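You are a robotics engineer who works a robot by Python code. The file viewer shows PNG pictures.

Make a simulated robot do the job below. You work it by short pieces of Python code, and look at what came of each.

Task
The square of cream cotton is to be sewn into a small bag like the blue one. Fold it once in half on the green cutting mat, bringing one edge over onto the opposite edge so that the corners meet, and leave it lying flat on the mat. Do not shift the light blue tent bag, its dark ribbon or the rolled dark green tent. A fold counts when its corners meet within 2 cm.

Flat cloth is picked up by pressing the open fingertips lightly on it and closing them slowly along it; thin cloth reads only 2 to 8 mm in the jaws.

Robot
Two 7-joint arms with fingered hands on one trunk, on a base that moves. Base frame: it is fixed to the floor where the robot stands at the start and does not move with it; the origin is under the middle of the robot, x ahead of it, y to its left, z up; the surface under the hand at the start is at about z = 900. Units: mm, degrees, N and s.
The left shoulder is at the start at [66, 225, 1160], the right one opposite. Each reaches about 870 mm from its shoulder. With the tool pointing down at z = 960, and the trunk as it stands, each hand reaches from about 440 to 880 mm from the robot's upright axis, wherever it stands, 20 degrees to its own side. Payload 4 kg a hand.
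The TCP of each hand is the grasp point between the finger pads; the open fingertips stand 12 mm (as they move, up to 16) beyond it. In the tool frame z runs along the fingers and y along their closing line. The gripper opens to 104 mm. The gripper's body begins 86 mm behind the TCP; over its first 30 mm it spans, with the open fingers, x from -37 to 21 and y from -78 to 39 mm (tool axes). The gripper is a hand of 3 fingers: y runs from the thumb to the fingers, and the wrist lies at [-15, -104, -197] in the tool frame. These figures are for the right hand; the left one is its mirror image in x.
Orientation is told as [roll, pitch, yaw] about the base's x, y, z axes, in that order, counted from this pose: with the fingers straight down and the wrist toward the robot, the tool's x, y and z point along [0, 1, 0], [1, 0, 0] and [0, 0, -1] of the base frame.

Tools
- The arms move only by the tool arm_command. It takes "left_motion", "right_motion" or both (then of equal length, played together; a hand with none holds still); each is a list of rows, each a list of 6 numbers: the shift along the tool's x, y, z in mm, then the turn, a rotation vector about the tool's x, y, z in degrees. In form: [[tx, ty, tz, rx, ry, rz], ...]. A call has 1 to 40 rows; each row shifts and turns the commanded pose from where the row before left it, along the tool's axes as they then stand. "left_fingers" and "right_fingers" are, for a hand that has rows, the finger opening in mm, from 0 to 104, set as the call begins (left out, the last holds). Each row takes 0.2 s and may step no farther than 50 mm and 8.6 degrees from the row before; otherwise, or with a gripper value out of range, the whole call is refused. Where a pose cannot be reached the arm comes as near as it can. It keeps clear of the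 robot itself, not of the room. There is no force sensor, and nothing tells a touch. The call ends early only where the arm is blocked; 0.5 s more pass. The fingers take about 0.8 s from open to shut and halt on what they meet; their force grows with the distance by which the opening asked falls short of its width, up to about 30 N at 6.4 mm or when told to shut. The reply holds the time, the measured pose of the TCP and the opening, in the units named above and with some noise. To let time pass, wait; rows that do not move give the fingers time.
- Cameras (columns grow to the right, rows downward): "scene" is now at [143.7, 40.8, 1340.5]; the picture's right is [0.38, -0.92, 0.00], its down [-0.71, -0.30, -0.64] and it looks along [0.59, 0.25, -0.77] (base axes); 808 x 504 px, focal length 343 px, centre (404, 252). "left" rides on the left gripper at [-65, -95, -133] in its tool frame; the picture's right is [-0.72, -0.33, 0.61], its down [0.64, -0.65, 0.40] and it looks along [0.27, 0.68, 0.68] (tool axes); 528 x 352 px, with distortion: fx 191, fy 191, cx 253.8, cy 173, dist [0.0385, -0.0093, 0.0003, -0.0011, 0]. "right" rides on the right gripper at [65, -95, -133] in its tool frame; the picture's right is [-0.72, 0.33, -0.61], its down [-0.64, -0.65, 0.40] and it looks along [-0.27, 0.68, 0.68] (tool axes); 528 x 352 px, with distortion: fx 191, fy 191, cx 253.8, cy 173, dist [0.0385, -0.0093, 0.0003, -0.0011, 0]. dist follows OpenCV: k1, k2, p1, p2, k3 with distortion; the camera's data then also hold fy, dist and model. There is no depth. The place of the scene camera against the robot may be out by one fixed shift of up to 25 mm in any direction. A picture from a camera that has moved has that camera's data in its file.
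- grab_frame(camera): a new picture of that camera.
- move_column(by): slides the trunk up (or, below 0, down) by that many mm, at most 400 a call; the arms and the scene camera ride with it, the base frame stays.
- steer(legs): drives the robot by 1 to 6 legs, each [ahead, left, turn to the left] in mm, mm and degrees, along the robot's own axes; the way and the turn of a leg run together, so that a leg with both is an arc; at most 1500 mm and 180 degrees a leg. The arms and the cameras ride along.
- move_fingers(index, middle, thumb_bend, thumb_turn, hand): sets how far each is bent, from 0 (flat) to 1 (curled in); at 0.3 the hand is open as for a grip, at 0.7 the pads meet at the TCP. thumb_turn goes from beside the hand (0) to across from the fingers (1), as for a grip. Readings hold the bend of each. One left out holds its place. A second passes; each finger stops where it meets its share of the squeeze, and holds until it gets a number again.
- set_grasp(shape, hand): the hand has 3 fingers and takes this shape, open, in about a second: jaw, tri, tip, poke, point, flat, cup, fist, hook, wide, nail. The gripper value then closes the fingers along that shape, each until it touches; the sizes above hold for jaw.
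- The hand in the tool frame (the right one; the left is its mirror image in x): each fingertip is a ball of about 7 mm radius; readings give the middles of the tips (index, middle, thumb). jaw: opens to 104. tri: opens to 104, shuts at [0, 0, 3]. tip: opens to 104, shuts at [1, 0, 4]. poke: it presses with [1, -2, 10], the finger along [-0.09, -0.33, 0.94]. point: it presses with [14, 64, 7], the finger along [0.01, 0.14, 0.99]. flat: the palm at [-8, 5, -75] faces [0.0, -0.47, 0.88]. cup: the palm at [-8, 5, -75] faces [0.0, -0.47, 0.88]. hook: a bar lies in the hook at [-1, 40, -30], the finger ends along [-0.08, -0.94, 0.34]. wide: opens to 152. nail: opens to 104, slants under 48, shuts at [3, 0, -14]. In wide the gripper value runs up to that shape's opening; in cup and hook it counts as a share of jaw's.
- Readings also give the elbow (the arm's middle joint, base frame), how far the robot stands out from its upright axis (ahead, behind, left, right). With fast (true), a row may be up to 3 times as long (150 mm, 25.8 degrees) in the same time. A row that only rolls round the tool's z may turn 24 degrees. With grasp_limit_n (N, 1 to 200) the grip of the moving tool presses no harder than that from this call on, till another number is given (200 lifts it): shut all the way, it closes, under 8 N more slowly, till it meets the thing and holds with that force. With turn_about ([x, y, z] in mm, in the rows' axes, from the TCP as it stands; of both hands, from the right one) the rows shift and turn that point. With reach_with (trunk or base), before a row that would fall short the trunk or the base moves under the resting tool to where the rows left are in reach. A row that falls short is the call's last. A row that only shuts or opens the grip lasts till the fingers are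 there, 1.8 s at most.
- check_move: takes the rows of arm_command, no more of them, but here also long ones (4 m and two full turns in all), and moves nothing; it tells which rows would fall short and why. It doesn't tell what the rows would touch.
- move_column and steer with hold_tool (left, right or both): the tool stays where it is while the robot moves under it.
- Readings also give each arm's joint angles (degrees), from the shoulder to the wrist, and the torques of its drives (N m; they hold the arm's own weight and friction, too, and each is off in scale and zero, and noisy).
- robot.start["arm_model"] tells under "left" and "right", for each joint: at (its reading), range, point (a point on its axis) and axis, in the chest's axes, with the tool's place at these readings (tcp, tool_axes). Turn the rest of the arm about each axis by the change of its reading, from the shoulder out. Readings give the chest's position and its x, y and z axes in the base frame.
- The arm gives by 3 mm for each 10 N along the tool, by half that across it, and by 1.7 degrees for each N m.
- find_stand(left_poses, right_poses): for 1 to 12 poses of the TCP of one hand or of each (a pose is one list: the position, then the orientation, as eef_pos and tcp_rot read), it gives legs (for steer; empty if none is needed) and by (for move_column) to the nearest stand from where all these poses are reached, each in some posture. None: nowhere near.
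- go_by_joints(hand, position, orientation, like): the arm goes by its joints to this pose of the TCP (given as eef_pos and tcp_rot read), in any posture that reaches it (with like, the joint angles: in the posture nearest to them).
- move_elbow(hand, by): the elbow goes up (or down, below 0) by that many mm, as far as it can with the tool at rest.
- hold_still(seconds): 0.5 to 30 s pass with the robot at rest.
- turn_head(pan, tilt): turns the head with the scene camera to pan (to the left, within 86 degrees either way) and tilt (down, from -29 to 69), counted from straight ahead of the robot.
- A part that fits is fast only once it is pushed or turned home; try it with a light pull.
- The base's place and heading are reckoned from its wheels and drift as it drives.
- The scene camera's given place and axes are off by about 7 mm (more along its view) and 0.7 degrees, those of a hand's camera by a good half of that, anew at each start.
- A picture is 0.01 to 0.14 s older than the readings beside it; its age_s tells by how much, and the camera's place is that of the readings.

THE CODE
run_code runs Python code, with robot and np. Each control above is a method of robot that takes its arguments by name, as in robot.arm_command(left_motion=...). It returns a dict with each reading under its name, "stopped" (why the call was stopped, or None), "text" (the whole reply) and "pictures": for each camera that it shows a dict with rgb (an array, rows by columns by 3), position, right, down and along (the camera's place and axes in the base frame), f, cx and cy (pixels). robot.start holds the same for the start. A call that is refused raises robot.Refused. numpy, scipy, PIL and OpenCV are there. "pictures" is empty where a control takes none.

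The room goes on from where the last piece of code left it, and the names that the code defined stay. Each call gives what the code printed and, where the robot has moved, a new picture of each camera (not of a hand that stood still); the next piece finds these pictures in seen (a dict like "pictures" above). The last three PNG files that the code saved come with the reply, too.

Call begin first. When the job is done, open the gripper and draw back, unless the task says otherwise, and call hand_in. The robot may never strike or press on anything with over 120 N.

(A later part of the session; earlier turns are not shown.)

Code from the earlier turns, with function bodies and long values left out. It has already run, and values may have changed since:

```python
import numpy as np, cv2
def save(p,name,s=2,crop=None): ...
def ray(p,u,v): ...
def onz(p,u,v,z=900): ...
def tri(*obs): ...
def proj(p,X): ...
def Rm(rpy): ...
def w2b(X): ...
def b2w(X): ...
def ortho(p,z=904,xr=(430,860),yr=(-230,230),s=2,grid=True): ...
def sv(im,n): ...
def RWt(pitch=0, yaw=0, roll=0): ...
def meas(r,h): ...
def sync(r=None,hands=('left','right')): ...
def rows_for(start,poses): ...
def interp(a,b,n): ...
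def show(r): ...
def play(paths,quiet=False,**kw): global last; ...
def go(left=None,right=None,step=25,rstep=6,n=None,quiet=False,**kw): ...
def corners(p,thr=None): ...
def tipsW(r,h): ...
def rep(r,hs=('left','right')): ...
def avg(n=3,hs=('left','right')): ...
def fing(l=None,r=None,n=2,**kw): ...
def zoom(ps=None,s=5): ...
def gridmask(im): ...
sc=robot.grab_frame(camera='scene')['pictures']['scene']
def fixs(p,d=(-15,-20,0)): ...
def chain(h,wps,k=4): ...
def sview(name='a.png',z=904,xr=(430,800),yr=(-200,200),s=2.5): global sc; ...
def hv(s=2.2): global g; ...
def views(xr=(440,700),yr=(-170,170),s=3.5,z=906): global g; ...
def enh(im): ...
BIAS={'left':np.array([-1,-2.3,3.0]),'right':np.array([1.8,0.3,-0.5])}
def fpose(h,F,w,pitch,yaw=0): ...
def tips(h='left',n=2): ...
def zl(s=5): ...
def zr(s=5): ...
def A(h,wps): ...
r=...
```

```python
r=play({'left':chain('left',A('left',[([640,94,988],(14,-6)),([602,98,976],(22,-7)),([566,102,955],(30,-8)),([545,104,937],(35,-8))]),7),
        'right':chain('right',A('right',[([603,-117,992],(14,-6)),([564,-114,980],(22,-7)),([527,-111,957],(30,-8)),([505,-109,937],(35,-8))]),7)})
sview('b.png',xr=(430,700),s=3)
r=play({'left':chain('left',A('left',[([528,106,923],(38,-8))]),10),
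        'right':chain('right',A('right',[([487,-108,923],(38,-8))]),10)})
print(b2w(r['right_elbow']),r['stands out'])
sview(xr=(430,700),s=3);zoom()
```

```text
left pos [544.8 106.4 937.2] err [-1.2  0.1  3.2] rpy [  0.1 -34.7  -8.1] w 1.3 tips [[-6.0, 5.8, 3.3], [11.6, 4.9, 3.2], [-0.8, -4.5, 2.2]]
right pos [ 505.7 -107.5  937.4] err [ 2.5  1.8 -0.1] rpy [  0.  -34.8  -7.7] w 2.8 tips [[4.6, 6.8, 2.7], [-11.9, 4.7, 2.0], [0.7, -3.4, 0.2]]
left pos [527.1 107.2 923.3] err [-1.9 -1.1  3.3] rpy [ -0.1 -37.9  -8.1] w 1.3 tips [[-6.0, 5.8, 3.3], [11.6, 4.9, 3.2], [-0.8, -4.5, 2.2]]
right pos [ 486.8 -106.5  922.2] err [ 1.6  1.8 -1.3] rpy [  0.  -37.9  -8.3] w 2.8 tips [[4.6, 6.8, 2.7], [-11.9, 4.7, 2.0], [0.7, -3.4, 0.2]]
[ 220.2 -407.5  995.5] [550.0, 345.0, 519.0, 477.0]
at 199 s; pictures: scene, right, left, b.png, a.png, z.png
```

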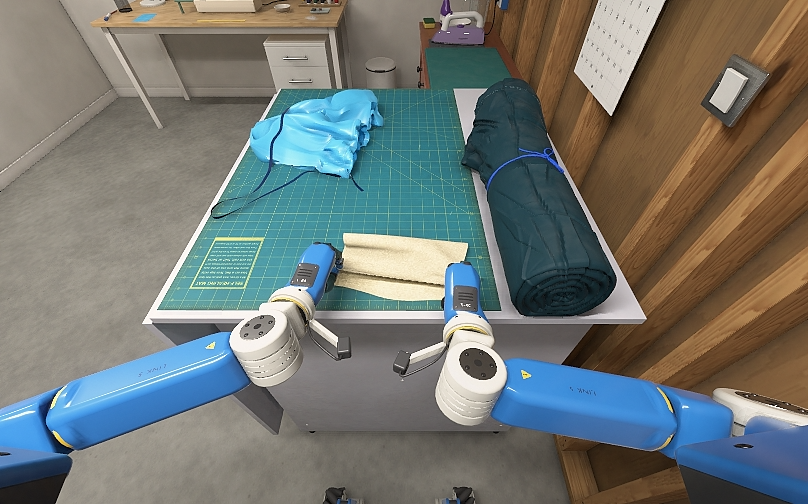

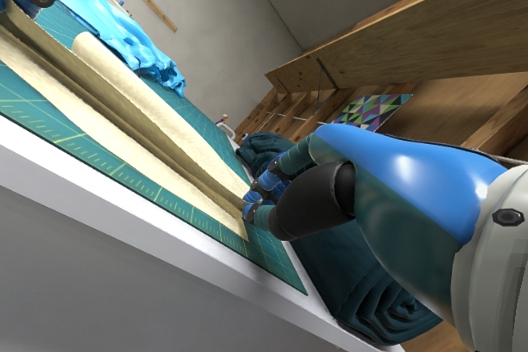

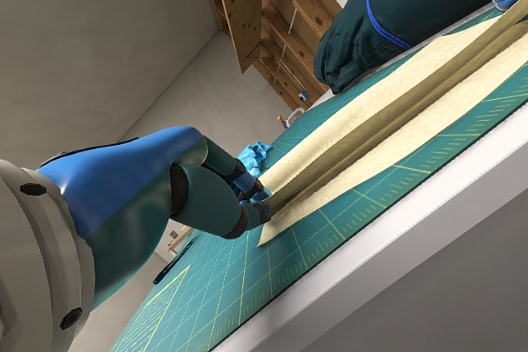

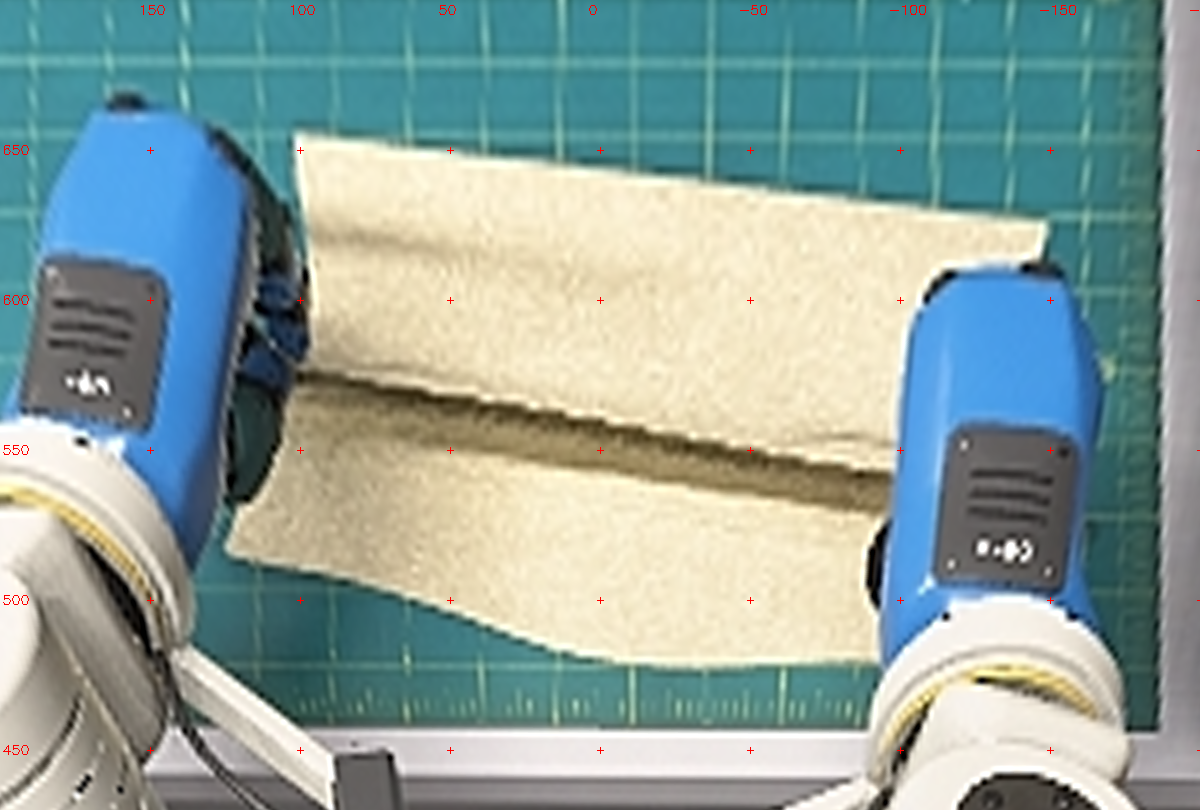

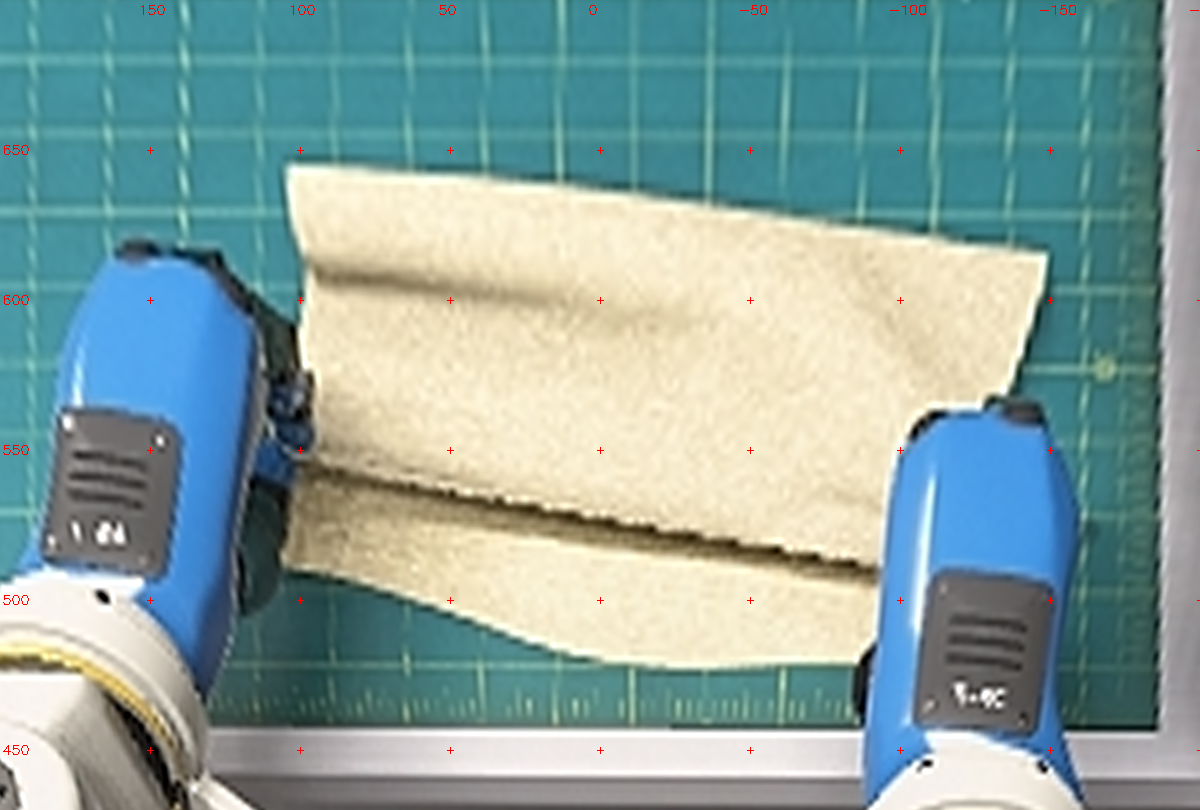

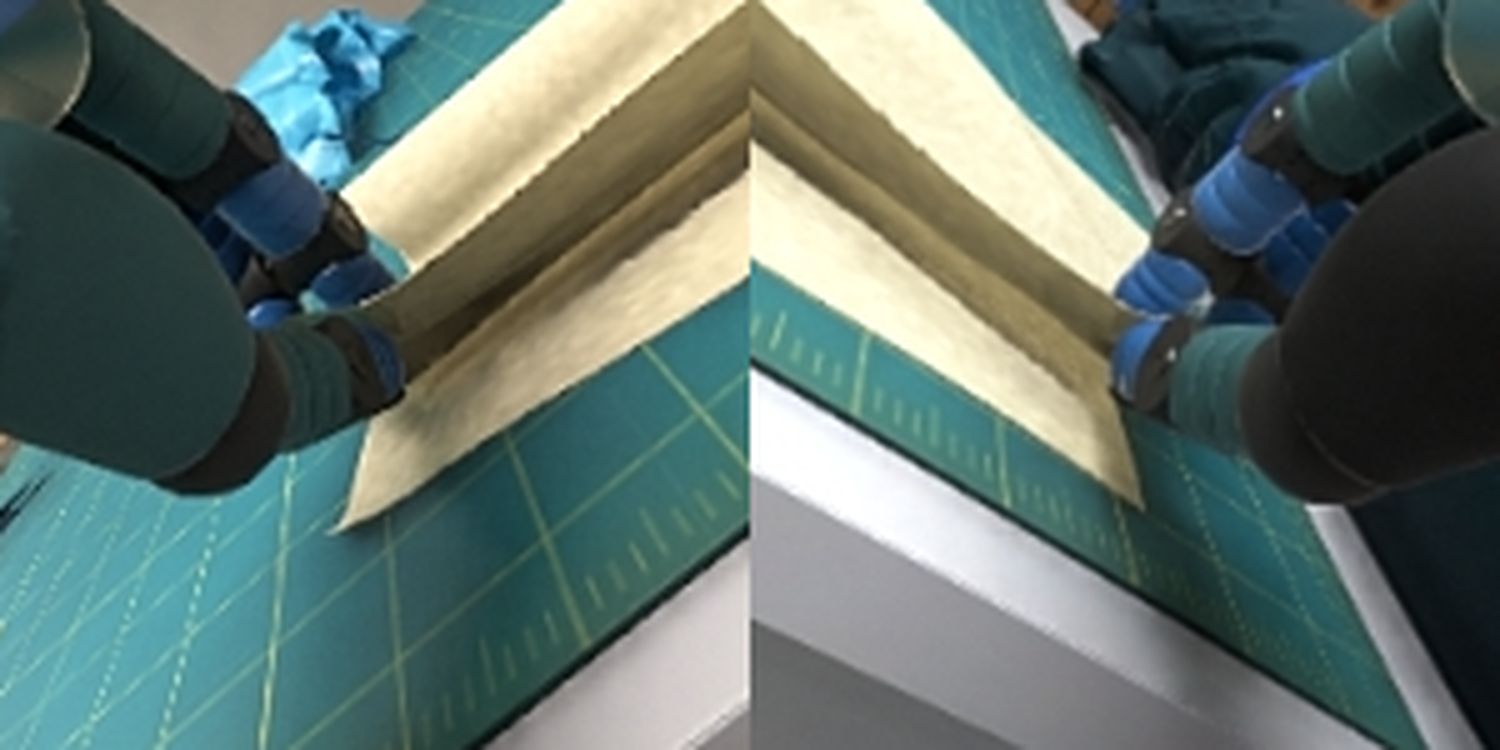

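```python
def clothmask(im):
    im=im.astype(int);return ((im[...,0]>im[...,2]+8)&(im[...,0]>70)&(im[...,0]>im[...,1]-12)).astype('u1')
def sil(p,ys=(90,60,20,-20,-60,-100,-135),zs=np.arange(903,940,0.5),xs=np.arange(590,680,0.5)):
    # for each y: boolean map of (z,x) that project on cloth
    m=cv2.medianBlur(clothmask(p['rgb'])*255,3).astype('f4');out={}
    for y in ys:
        X,Zz=np.meshgrid(xs,zs);uv=proj(p,w2b(np.stack([X.ravel(),np.full(X.size,y),Zz.ravel()],1))).astype('f4')
        out[y]=cv2.remap(m,uv[:,0].reshape(X.shape),uv[:,1].reshape(X.shape),cv2.INTER_LINEAR,borderValue=255)>127
    return out
def hull(ps,name='a.png'):
    ss=[sil(p) for p in ps];ims=[]
    for y in ss[0]:
        im=np.stack([s_[y][::-1]*255 for s_ in ss],-1).astype('u1');im=cv2.resize(im,None,fx=3,fy=3,interpolation=0)
        for z in(910,920,930): cv2.line(im,(0,int((939.5-z)*6)),(540,int((939.5-z)*6)),(128,128,128),1);cv2.putText(im,str(z),(2,int((939.5-z)*6)-2),0,.4,(90,90,90),1)
        for x in range(600,680,10): cv2.line(im,((x-590)*6,0),((x-590)*6,230),(128,128,128),1);cv2.putText(im,str(x),((x-590)*6+2,12),0,.4,(90,90,90),1)
        cv2.putText(im,'y=%d'%y,(470,40),0,.6,(255,128,0),2);ims.append(im)
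    if len(ims)%2: ims.append(ims[0]*0)
    sv(np.vstack([np.hstack(ims[i:i+2]) for i in range(0,len(ims),2)]),name)
g={c:robot.grab_frame(camera=c)['pictures'][c] for c in('left','right','scene')}
hull([g['left'],g['right'],fixs(g['scene'],(-17,-20,0))])
save(g['right'],'r.png',5,(0,0,270,200));save(g['left'],'l.png',5,(240,0,528,240))
```

```text
at 199 s; pictures: a.png, r.png, l.png
```

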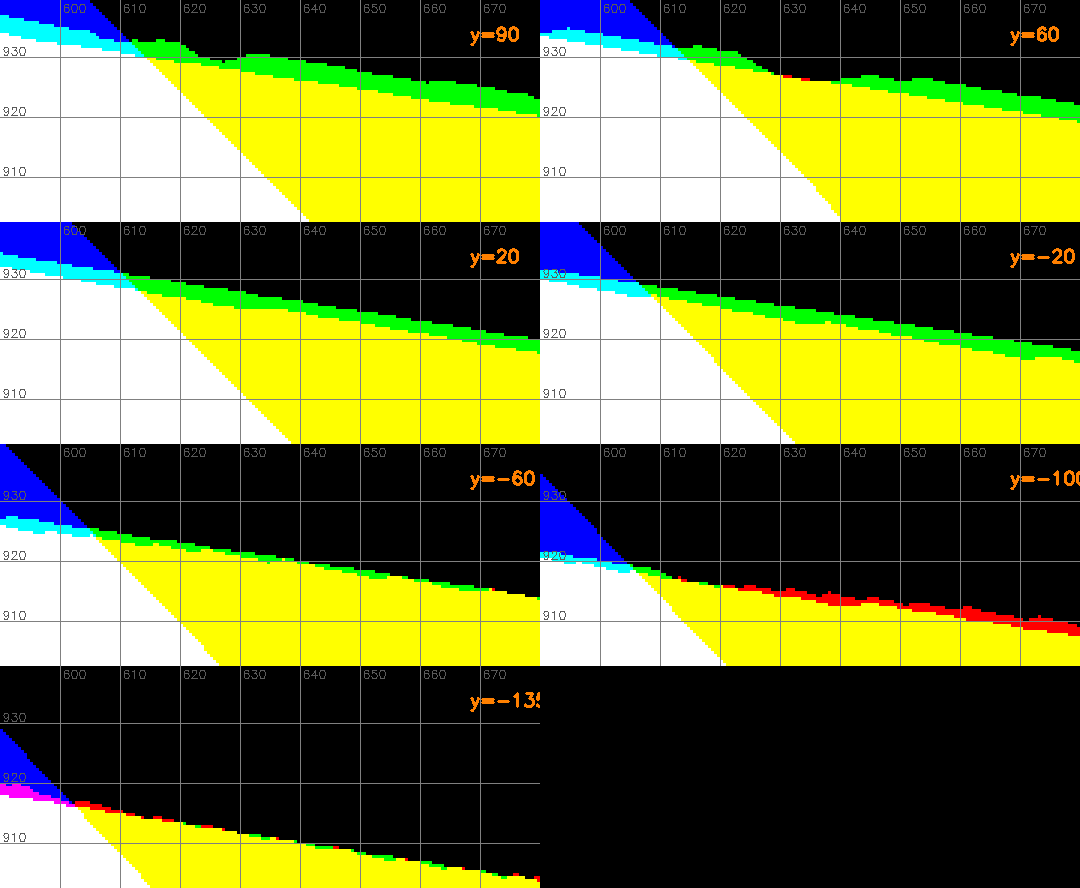

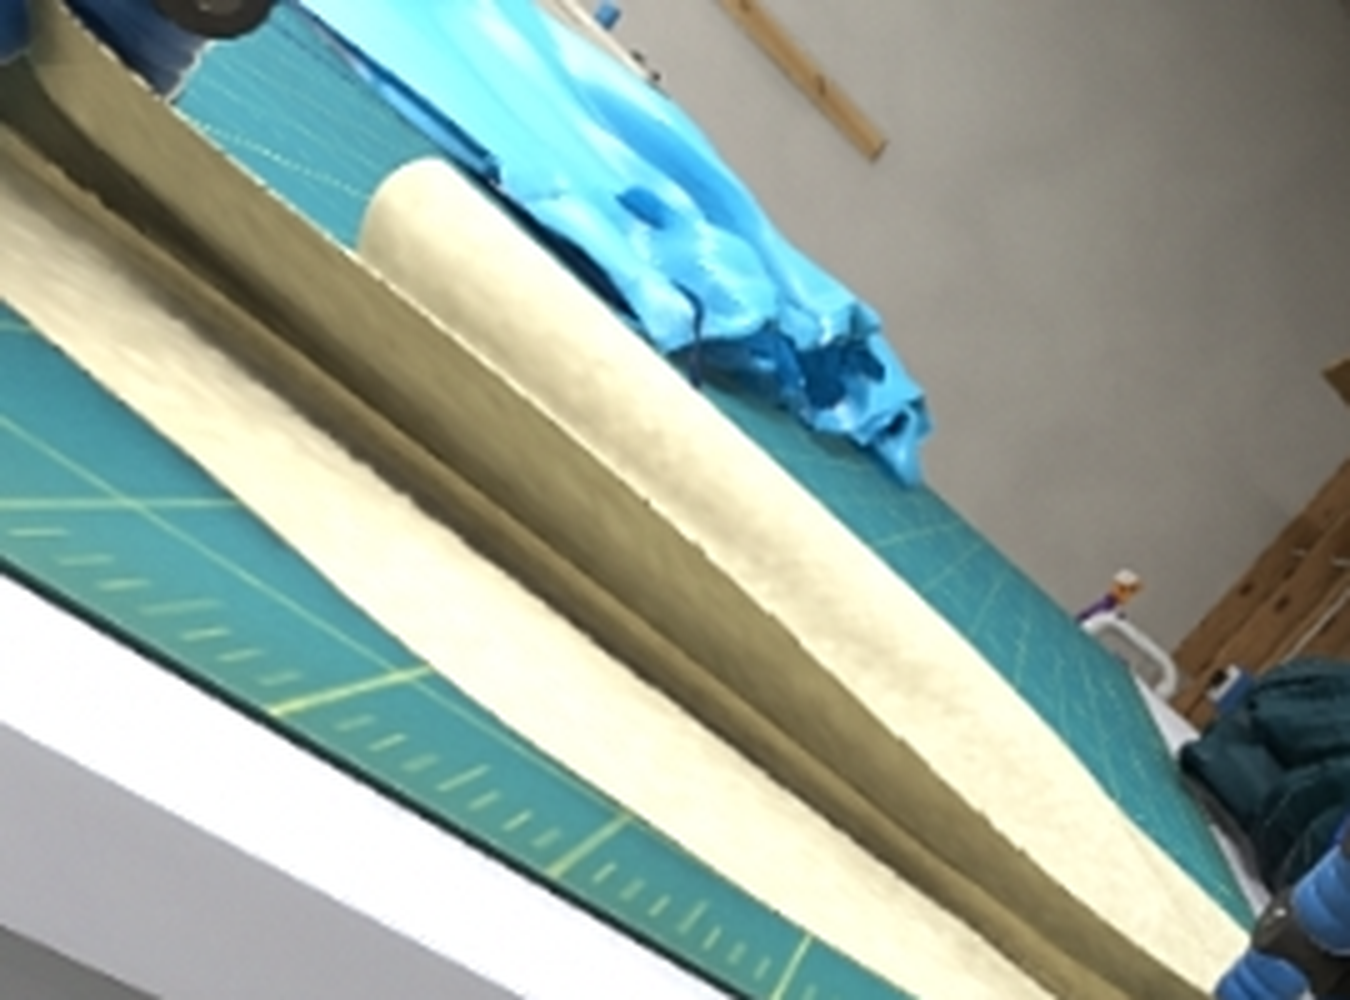

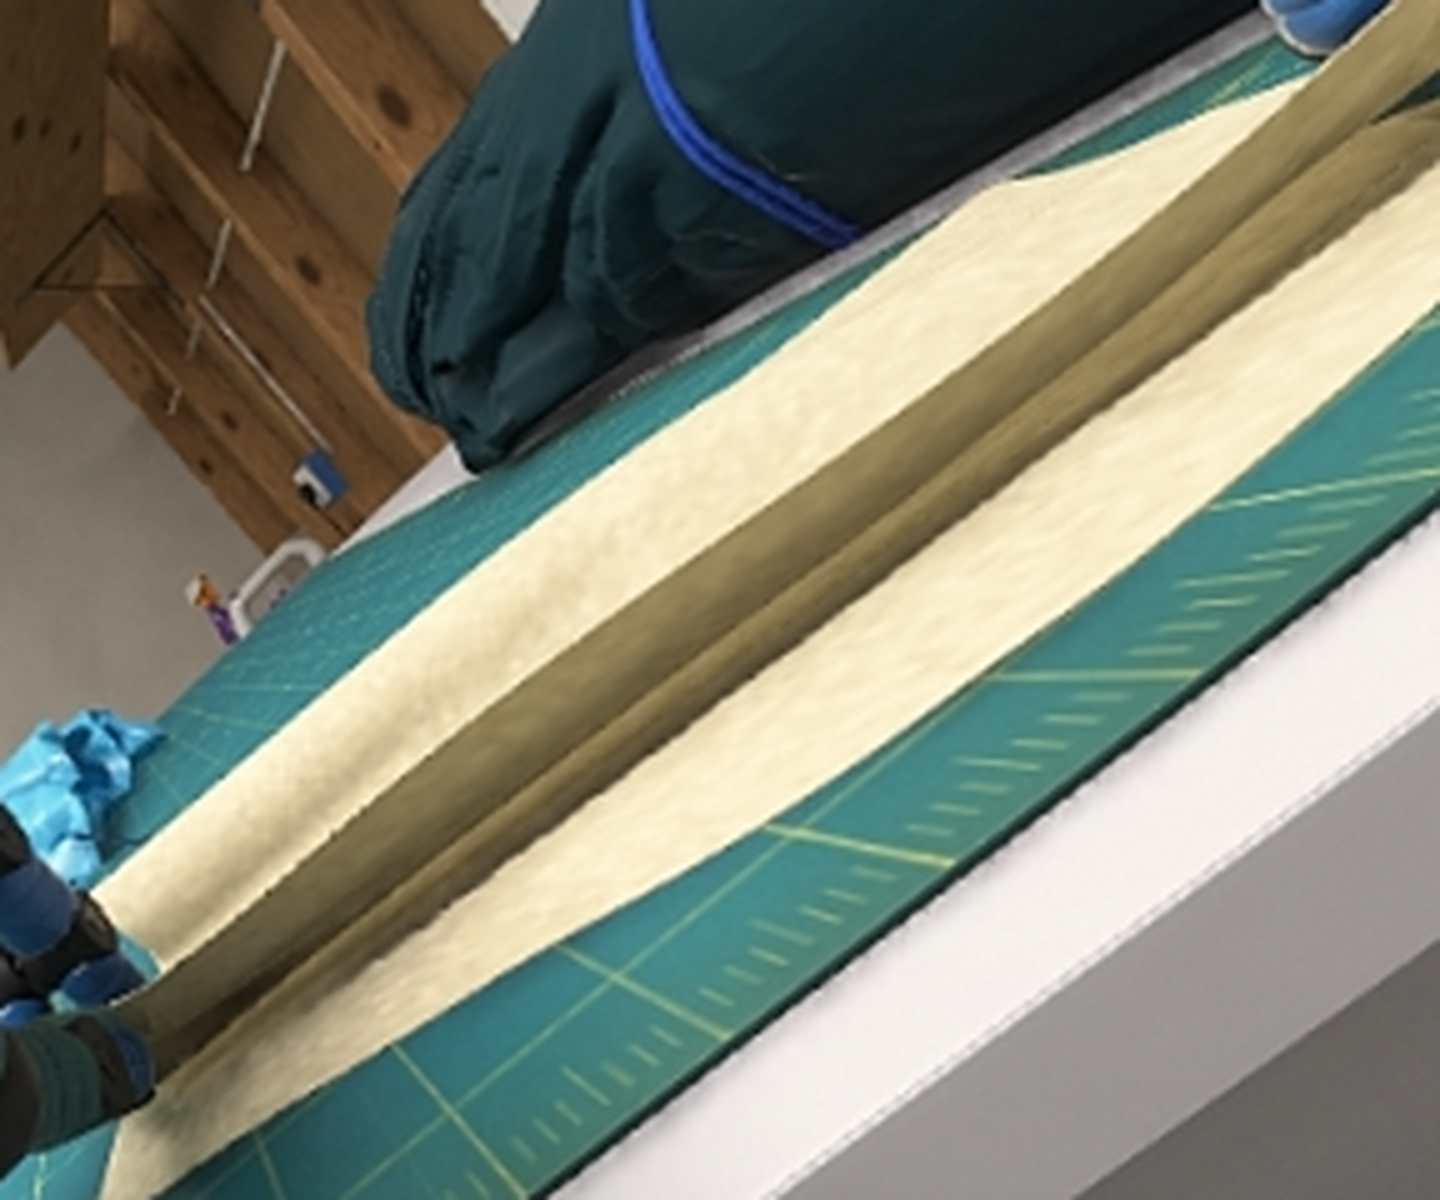

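```python
r=play({'left':chain('left',A('left',[([527,110,930],(38,-7)),([522,112,927],(38,-7)),([520,112,923],(38,-7))]),5),
        'right':chain('right',A('right',[([490,-105,930],(38,-7)),([489,-103,927],(38,-7)),([488,-103,923],(38,-7))]),5)})
g={c:robot.grab_frame(camera=c)['pictures'][c] for c in('left','right','scene')}
hull([g['left'],g['right'],fixs(g['scene'],(-17,-20,0))],'h.png')
sview(xr=(430,700),s=3);zoom()
```

```text
left pos [520.1 113.2 923.1] err [-0.9 -1.1  3.1] rpy [ -0.4 -37.7  -7. ] w 1.3 tips [[-6.0, 5.8, 3.3], [11.6, 4.9, 3.2], [-0.8, -4.5, 2.2]]
right pos [ 488.  -101.7  922.4] err [ 1.8  1.6 -1.1] rpy [  0.1 -37.9  -7.1] w 2.8 tips [[4.6, 6.8, 2.7], [-11.9, 4.7, 2.0], [0.7, -3.4, 0.2]]
at 202 s; pictures: scene, right, left, h.png, a.png, z.png
```

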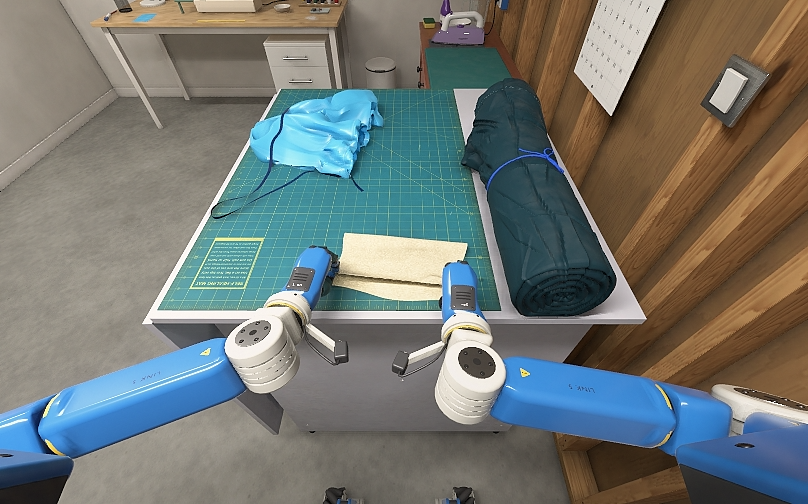

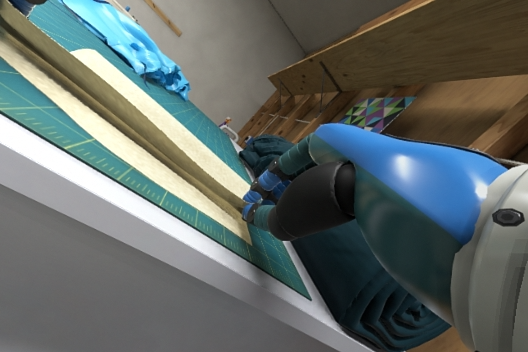

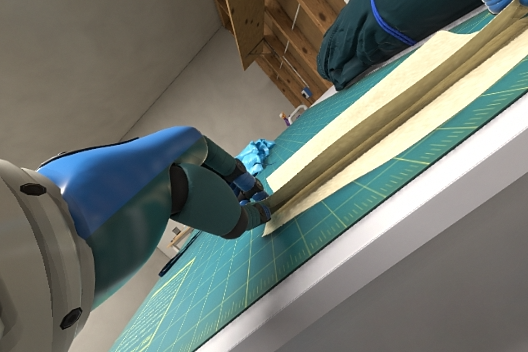

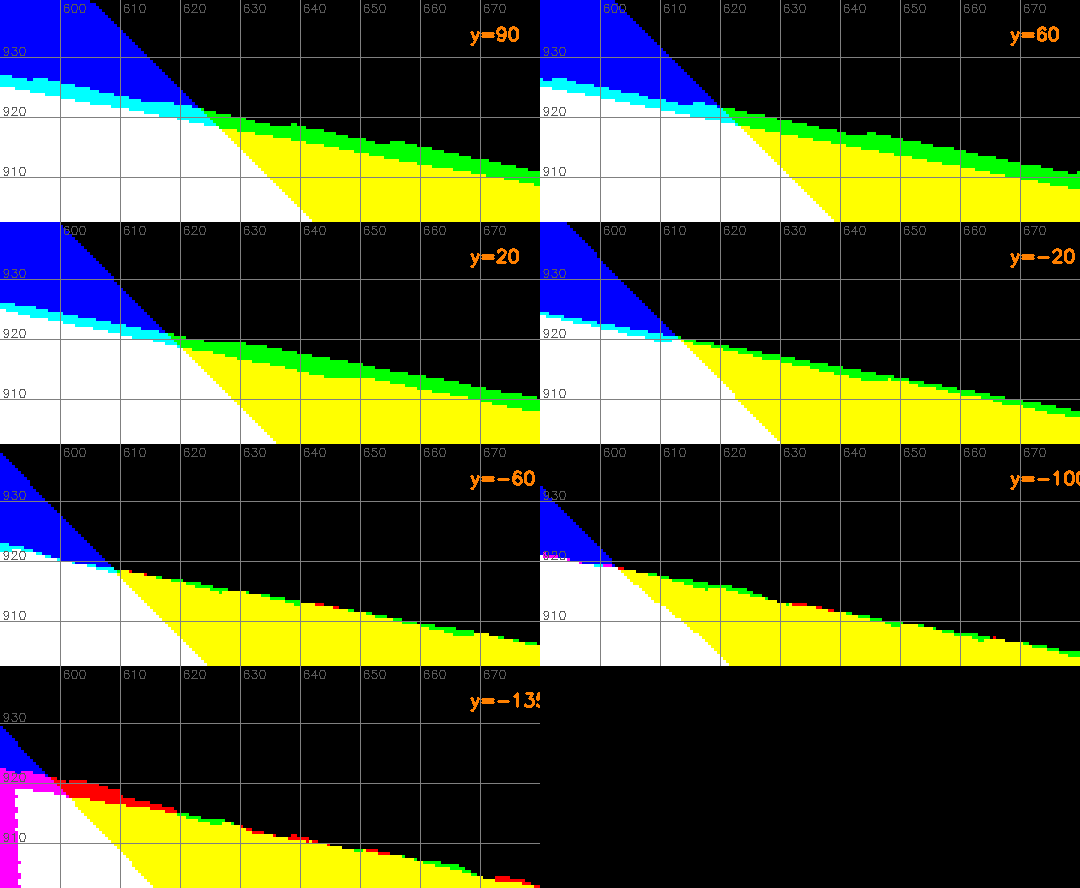

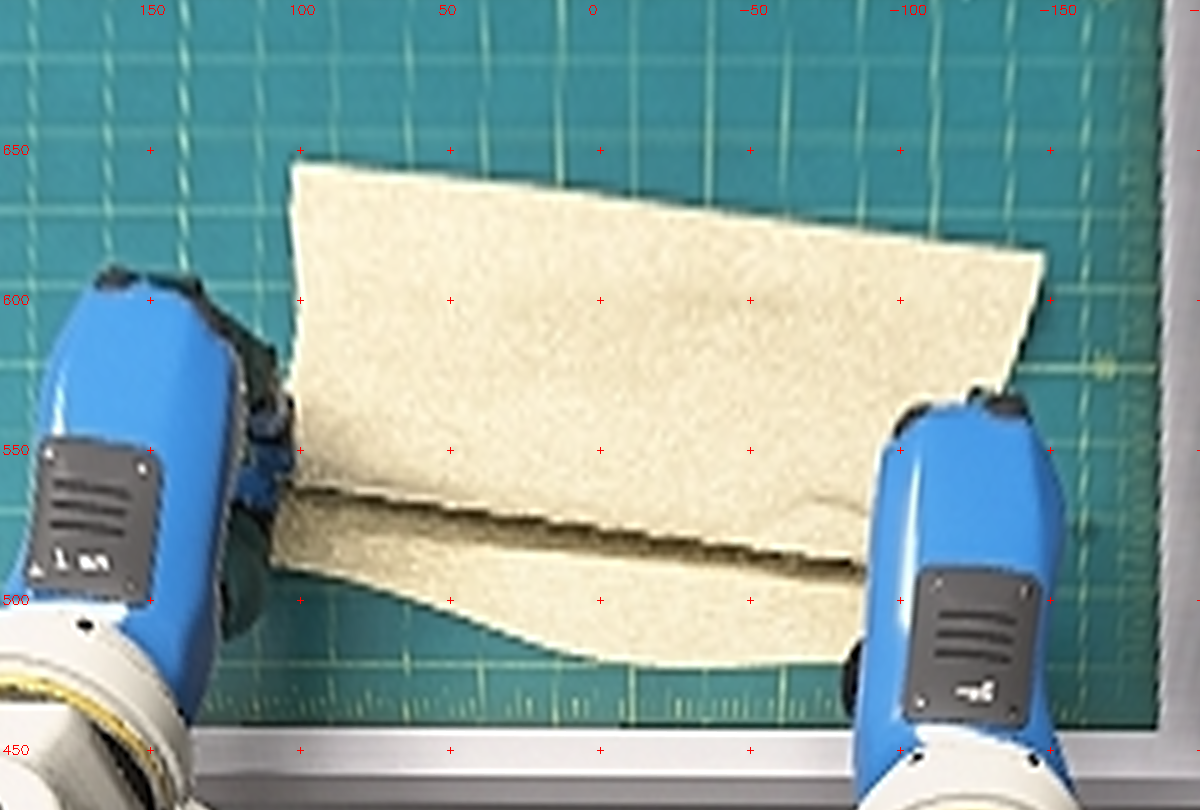

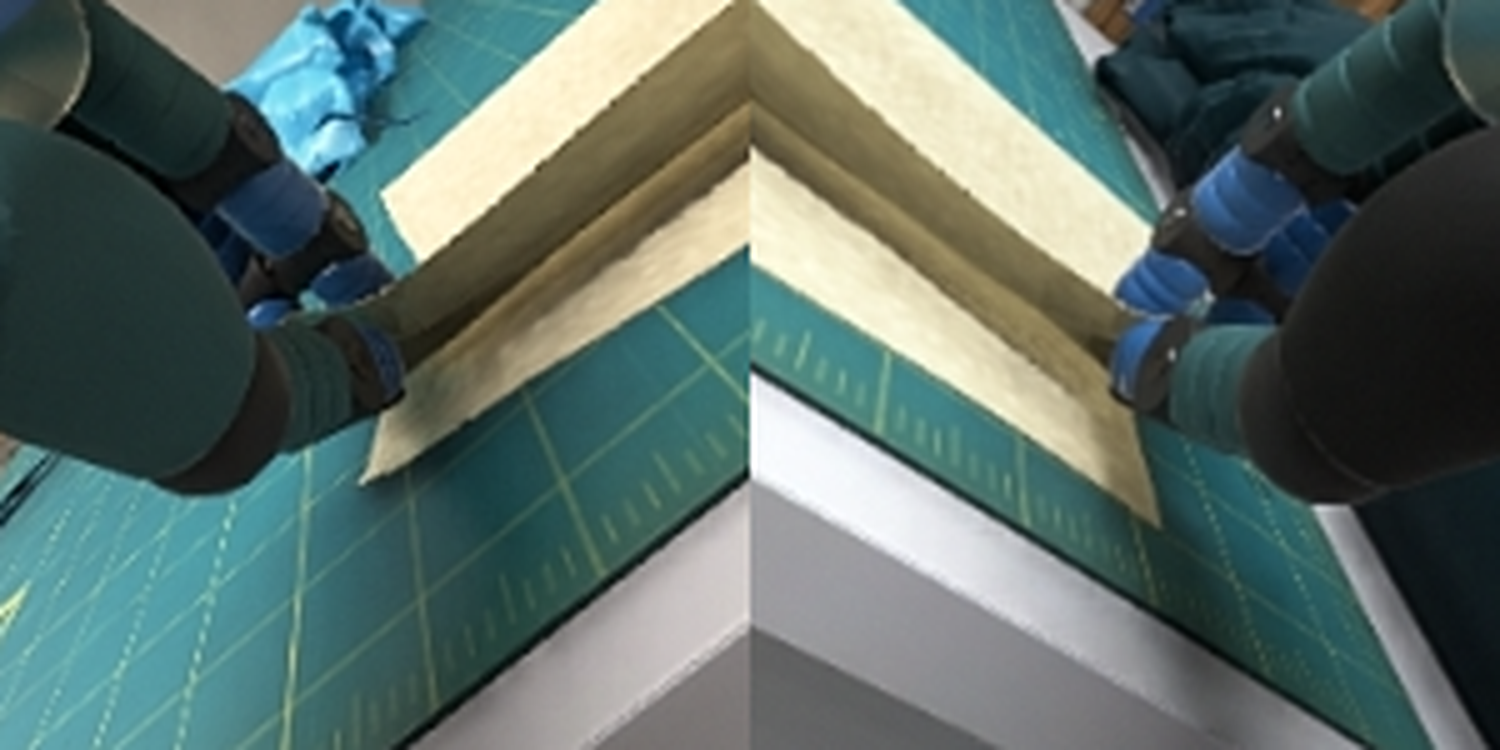

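```python
r=play({'left':chain('left',A('left',[([529,112,940],(33,-7)),([548,110,965],(26,-7)),([585,104,1003],(18,-6)),([618,99,1017],(14,-5)),([652,95,1012],(10,-5)),([674,92,992],(8,-5))]),6),
        'right':chain('right',A('right',[([494,-103,940],(33,-7)),([512,-104,966],(26,-7)),([549,-110,1006],(18,-6)),([583,-114,1021],(14,-5)),([617,-118,1016],(10,-5)),([640,-120,996],(8,-5))]),6)},quiet=True)
sview('b.png');save(sc,'c.png',8,(310,160,490,230))
r=play({'left':chain('left',A('left',[([640,98,988],(14,-6)),([602,103,976],(22,-7)),([568,108,955],(30,-7)),([548,111,937],(35,-7)),([535,113,924],(38,-7))]),7),
        'right':chain('right',A('right',[([605,-114,992],(14,-6)),([567,-110,980],(22,-7)),([533,-106,957],(30,-7)),([513,-103,937],(35,-7)),([501,-102,924],(38,-7))]),7)})
sview(xr=(430,700),s=3)
```

```text
left pos [536.4 116.5 923.9] err [0.4 1.2 2.9] rpy [ -0.3 -37.7  -7. ] w 1.3 tips [[-6.0, 5.8, 3.3], [11.6, 4.9, 3.2], [-0.8, -4.5, 2.2]]
right pos [ 500.7 -100.8  923.6] err [ 1.5  1.5 -0.9] rpy [  0.1 -37.7  -7.1] w 2.8 tips [[4.6, 6.8, 2.7], [-11.9, 4.7, 2.0], [0.7, -3.4, 0.2]]
at 217 s; pictures: scene, right, left, b.png, c.png, a.png
```

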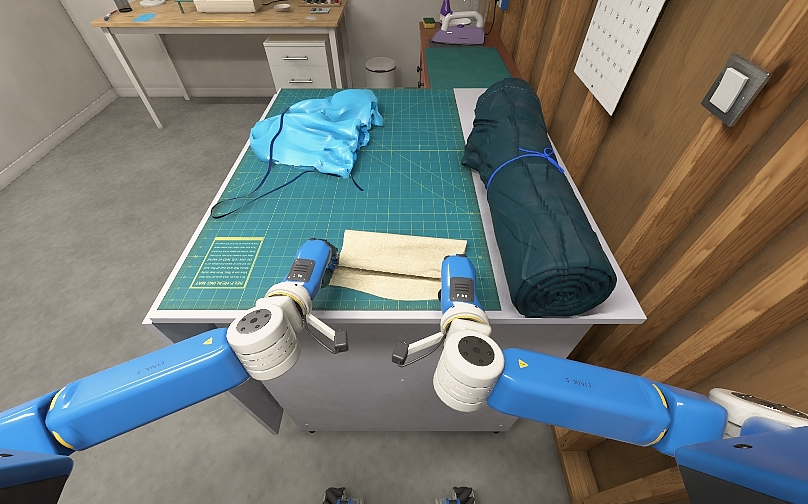

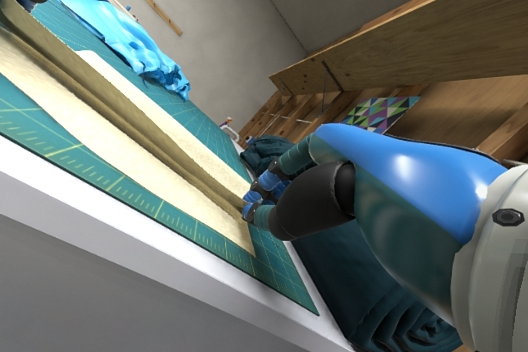

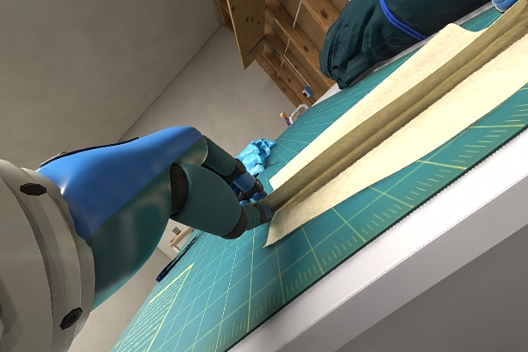

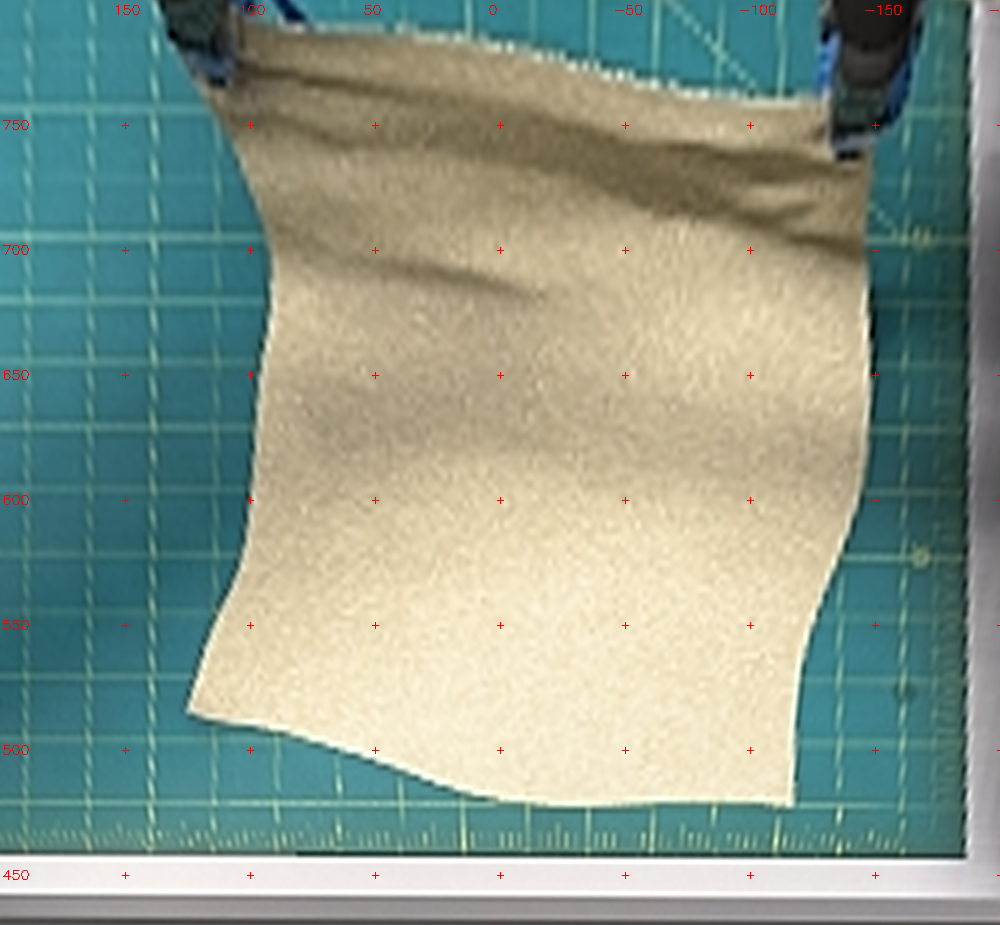

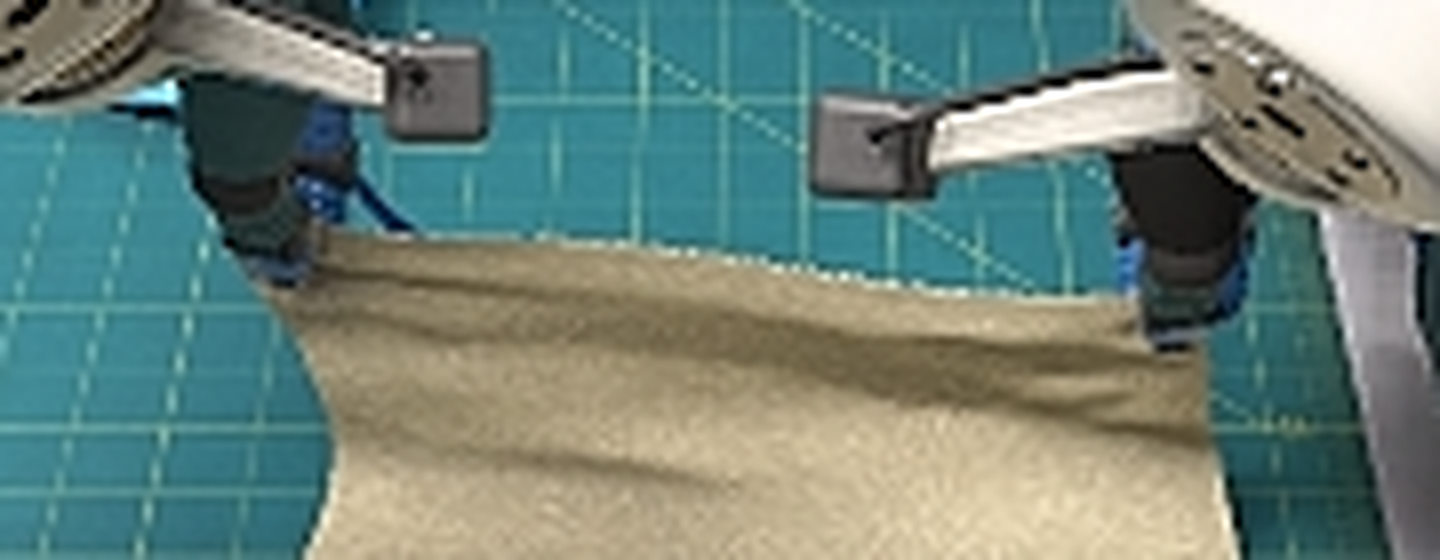

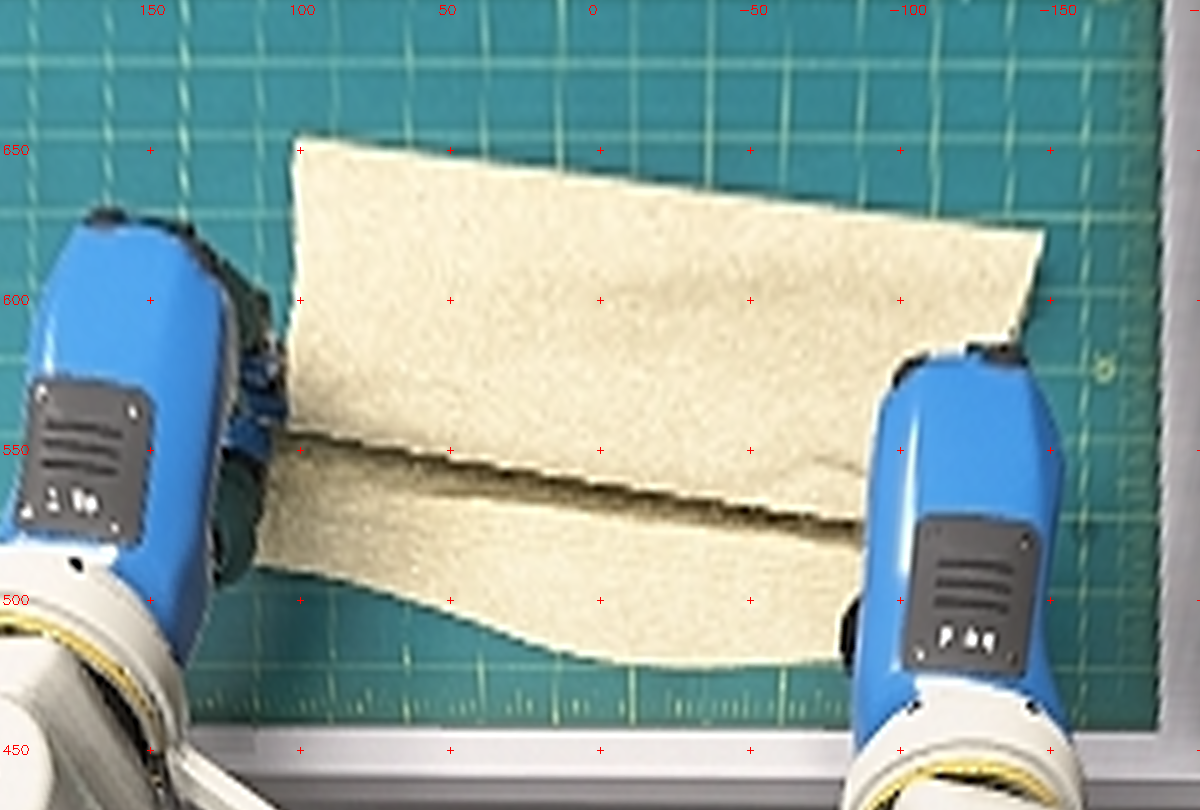

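```python
r=play({'left':chain('left',A('left',[([531,112,924],(38,-7))]),6),'right':chain('right',A('right',[([495,-103.5,925],(38,-7))]),6)})
sview('b.png',xr=(430,700),s=3)
for w in (6,12): r=fing(w,w,n=3)
tips('left');tips('right')
sview(xr=(430,700),s=3);zoom()
```

```text
left pos [531.8 113.4 924. ] err [-0.2 -0.9  3. ] rpy [ -0.4 -37.7  -6.9] w 1.3 tips [[-6.0, 5.8, 3.3], [11.6, 4.9, 3.2], [-0.8, -4.5, 2.2]]
right pos [ 494.8 -103.2  925.7] err [1.6 0.6 0.2] rpy [  0.1 -37.7  -6.9] w 2.8 tips [[5.9, 7.4, 3.4], [-11.9, 4.7, 2.0], [0.7, -3.4, 0.2]]
left index [544.2 106.7 928.7] middle [545.7 123.9 928.7] thumb [523.9 115.8 913.6] w 11.2 tq [8.74, 6.37, 5.01, 3.74] err [0.4 0.3 2.9]
right index [507.5 -98.8 929.7] middle [ 506.  -115.3  929.5] thumb [ 485.6 -102.3  913.3] w 10.7 tq [10.72, 2.56, 3.74, 8.34] err [ 1.3  0.3 -1. ]
at 223 s; pictures: scene, right, left, b.png, a.png, z.png
```

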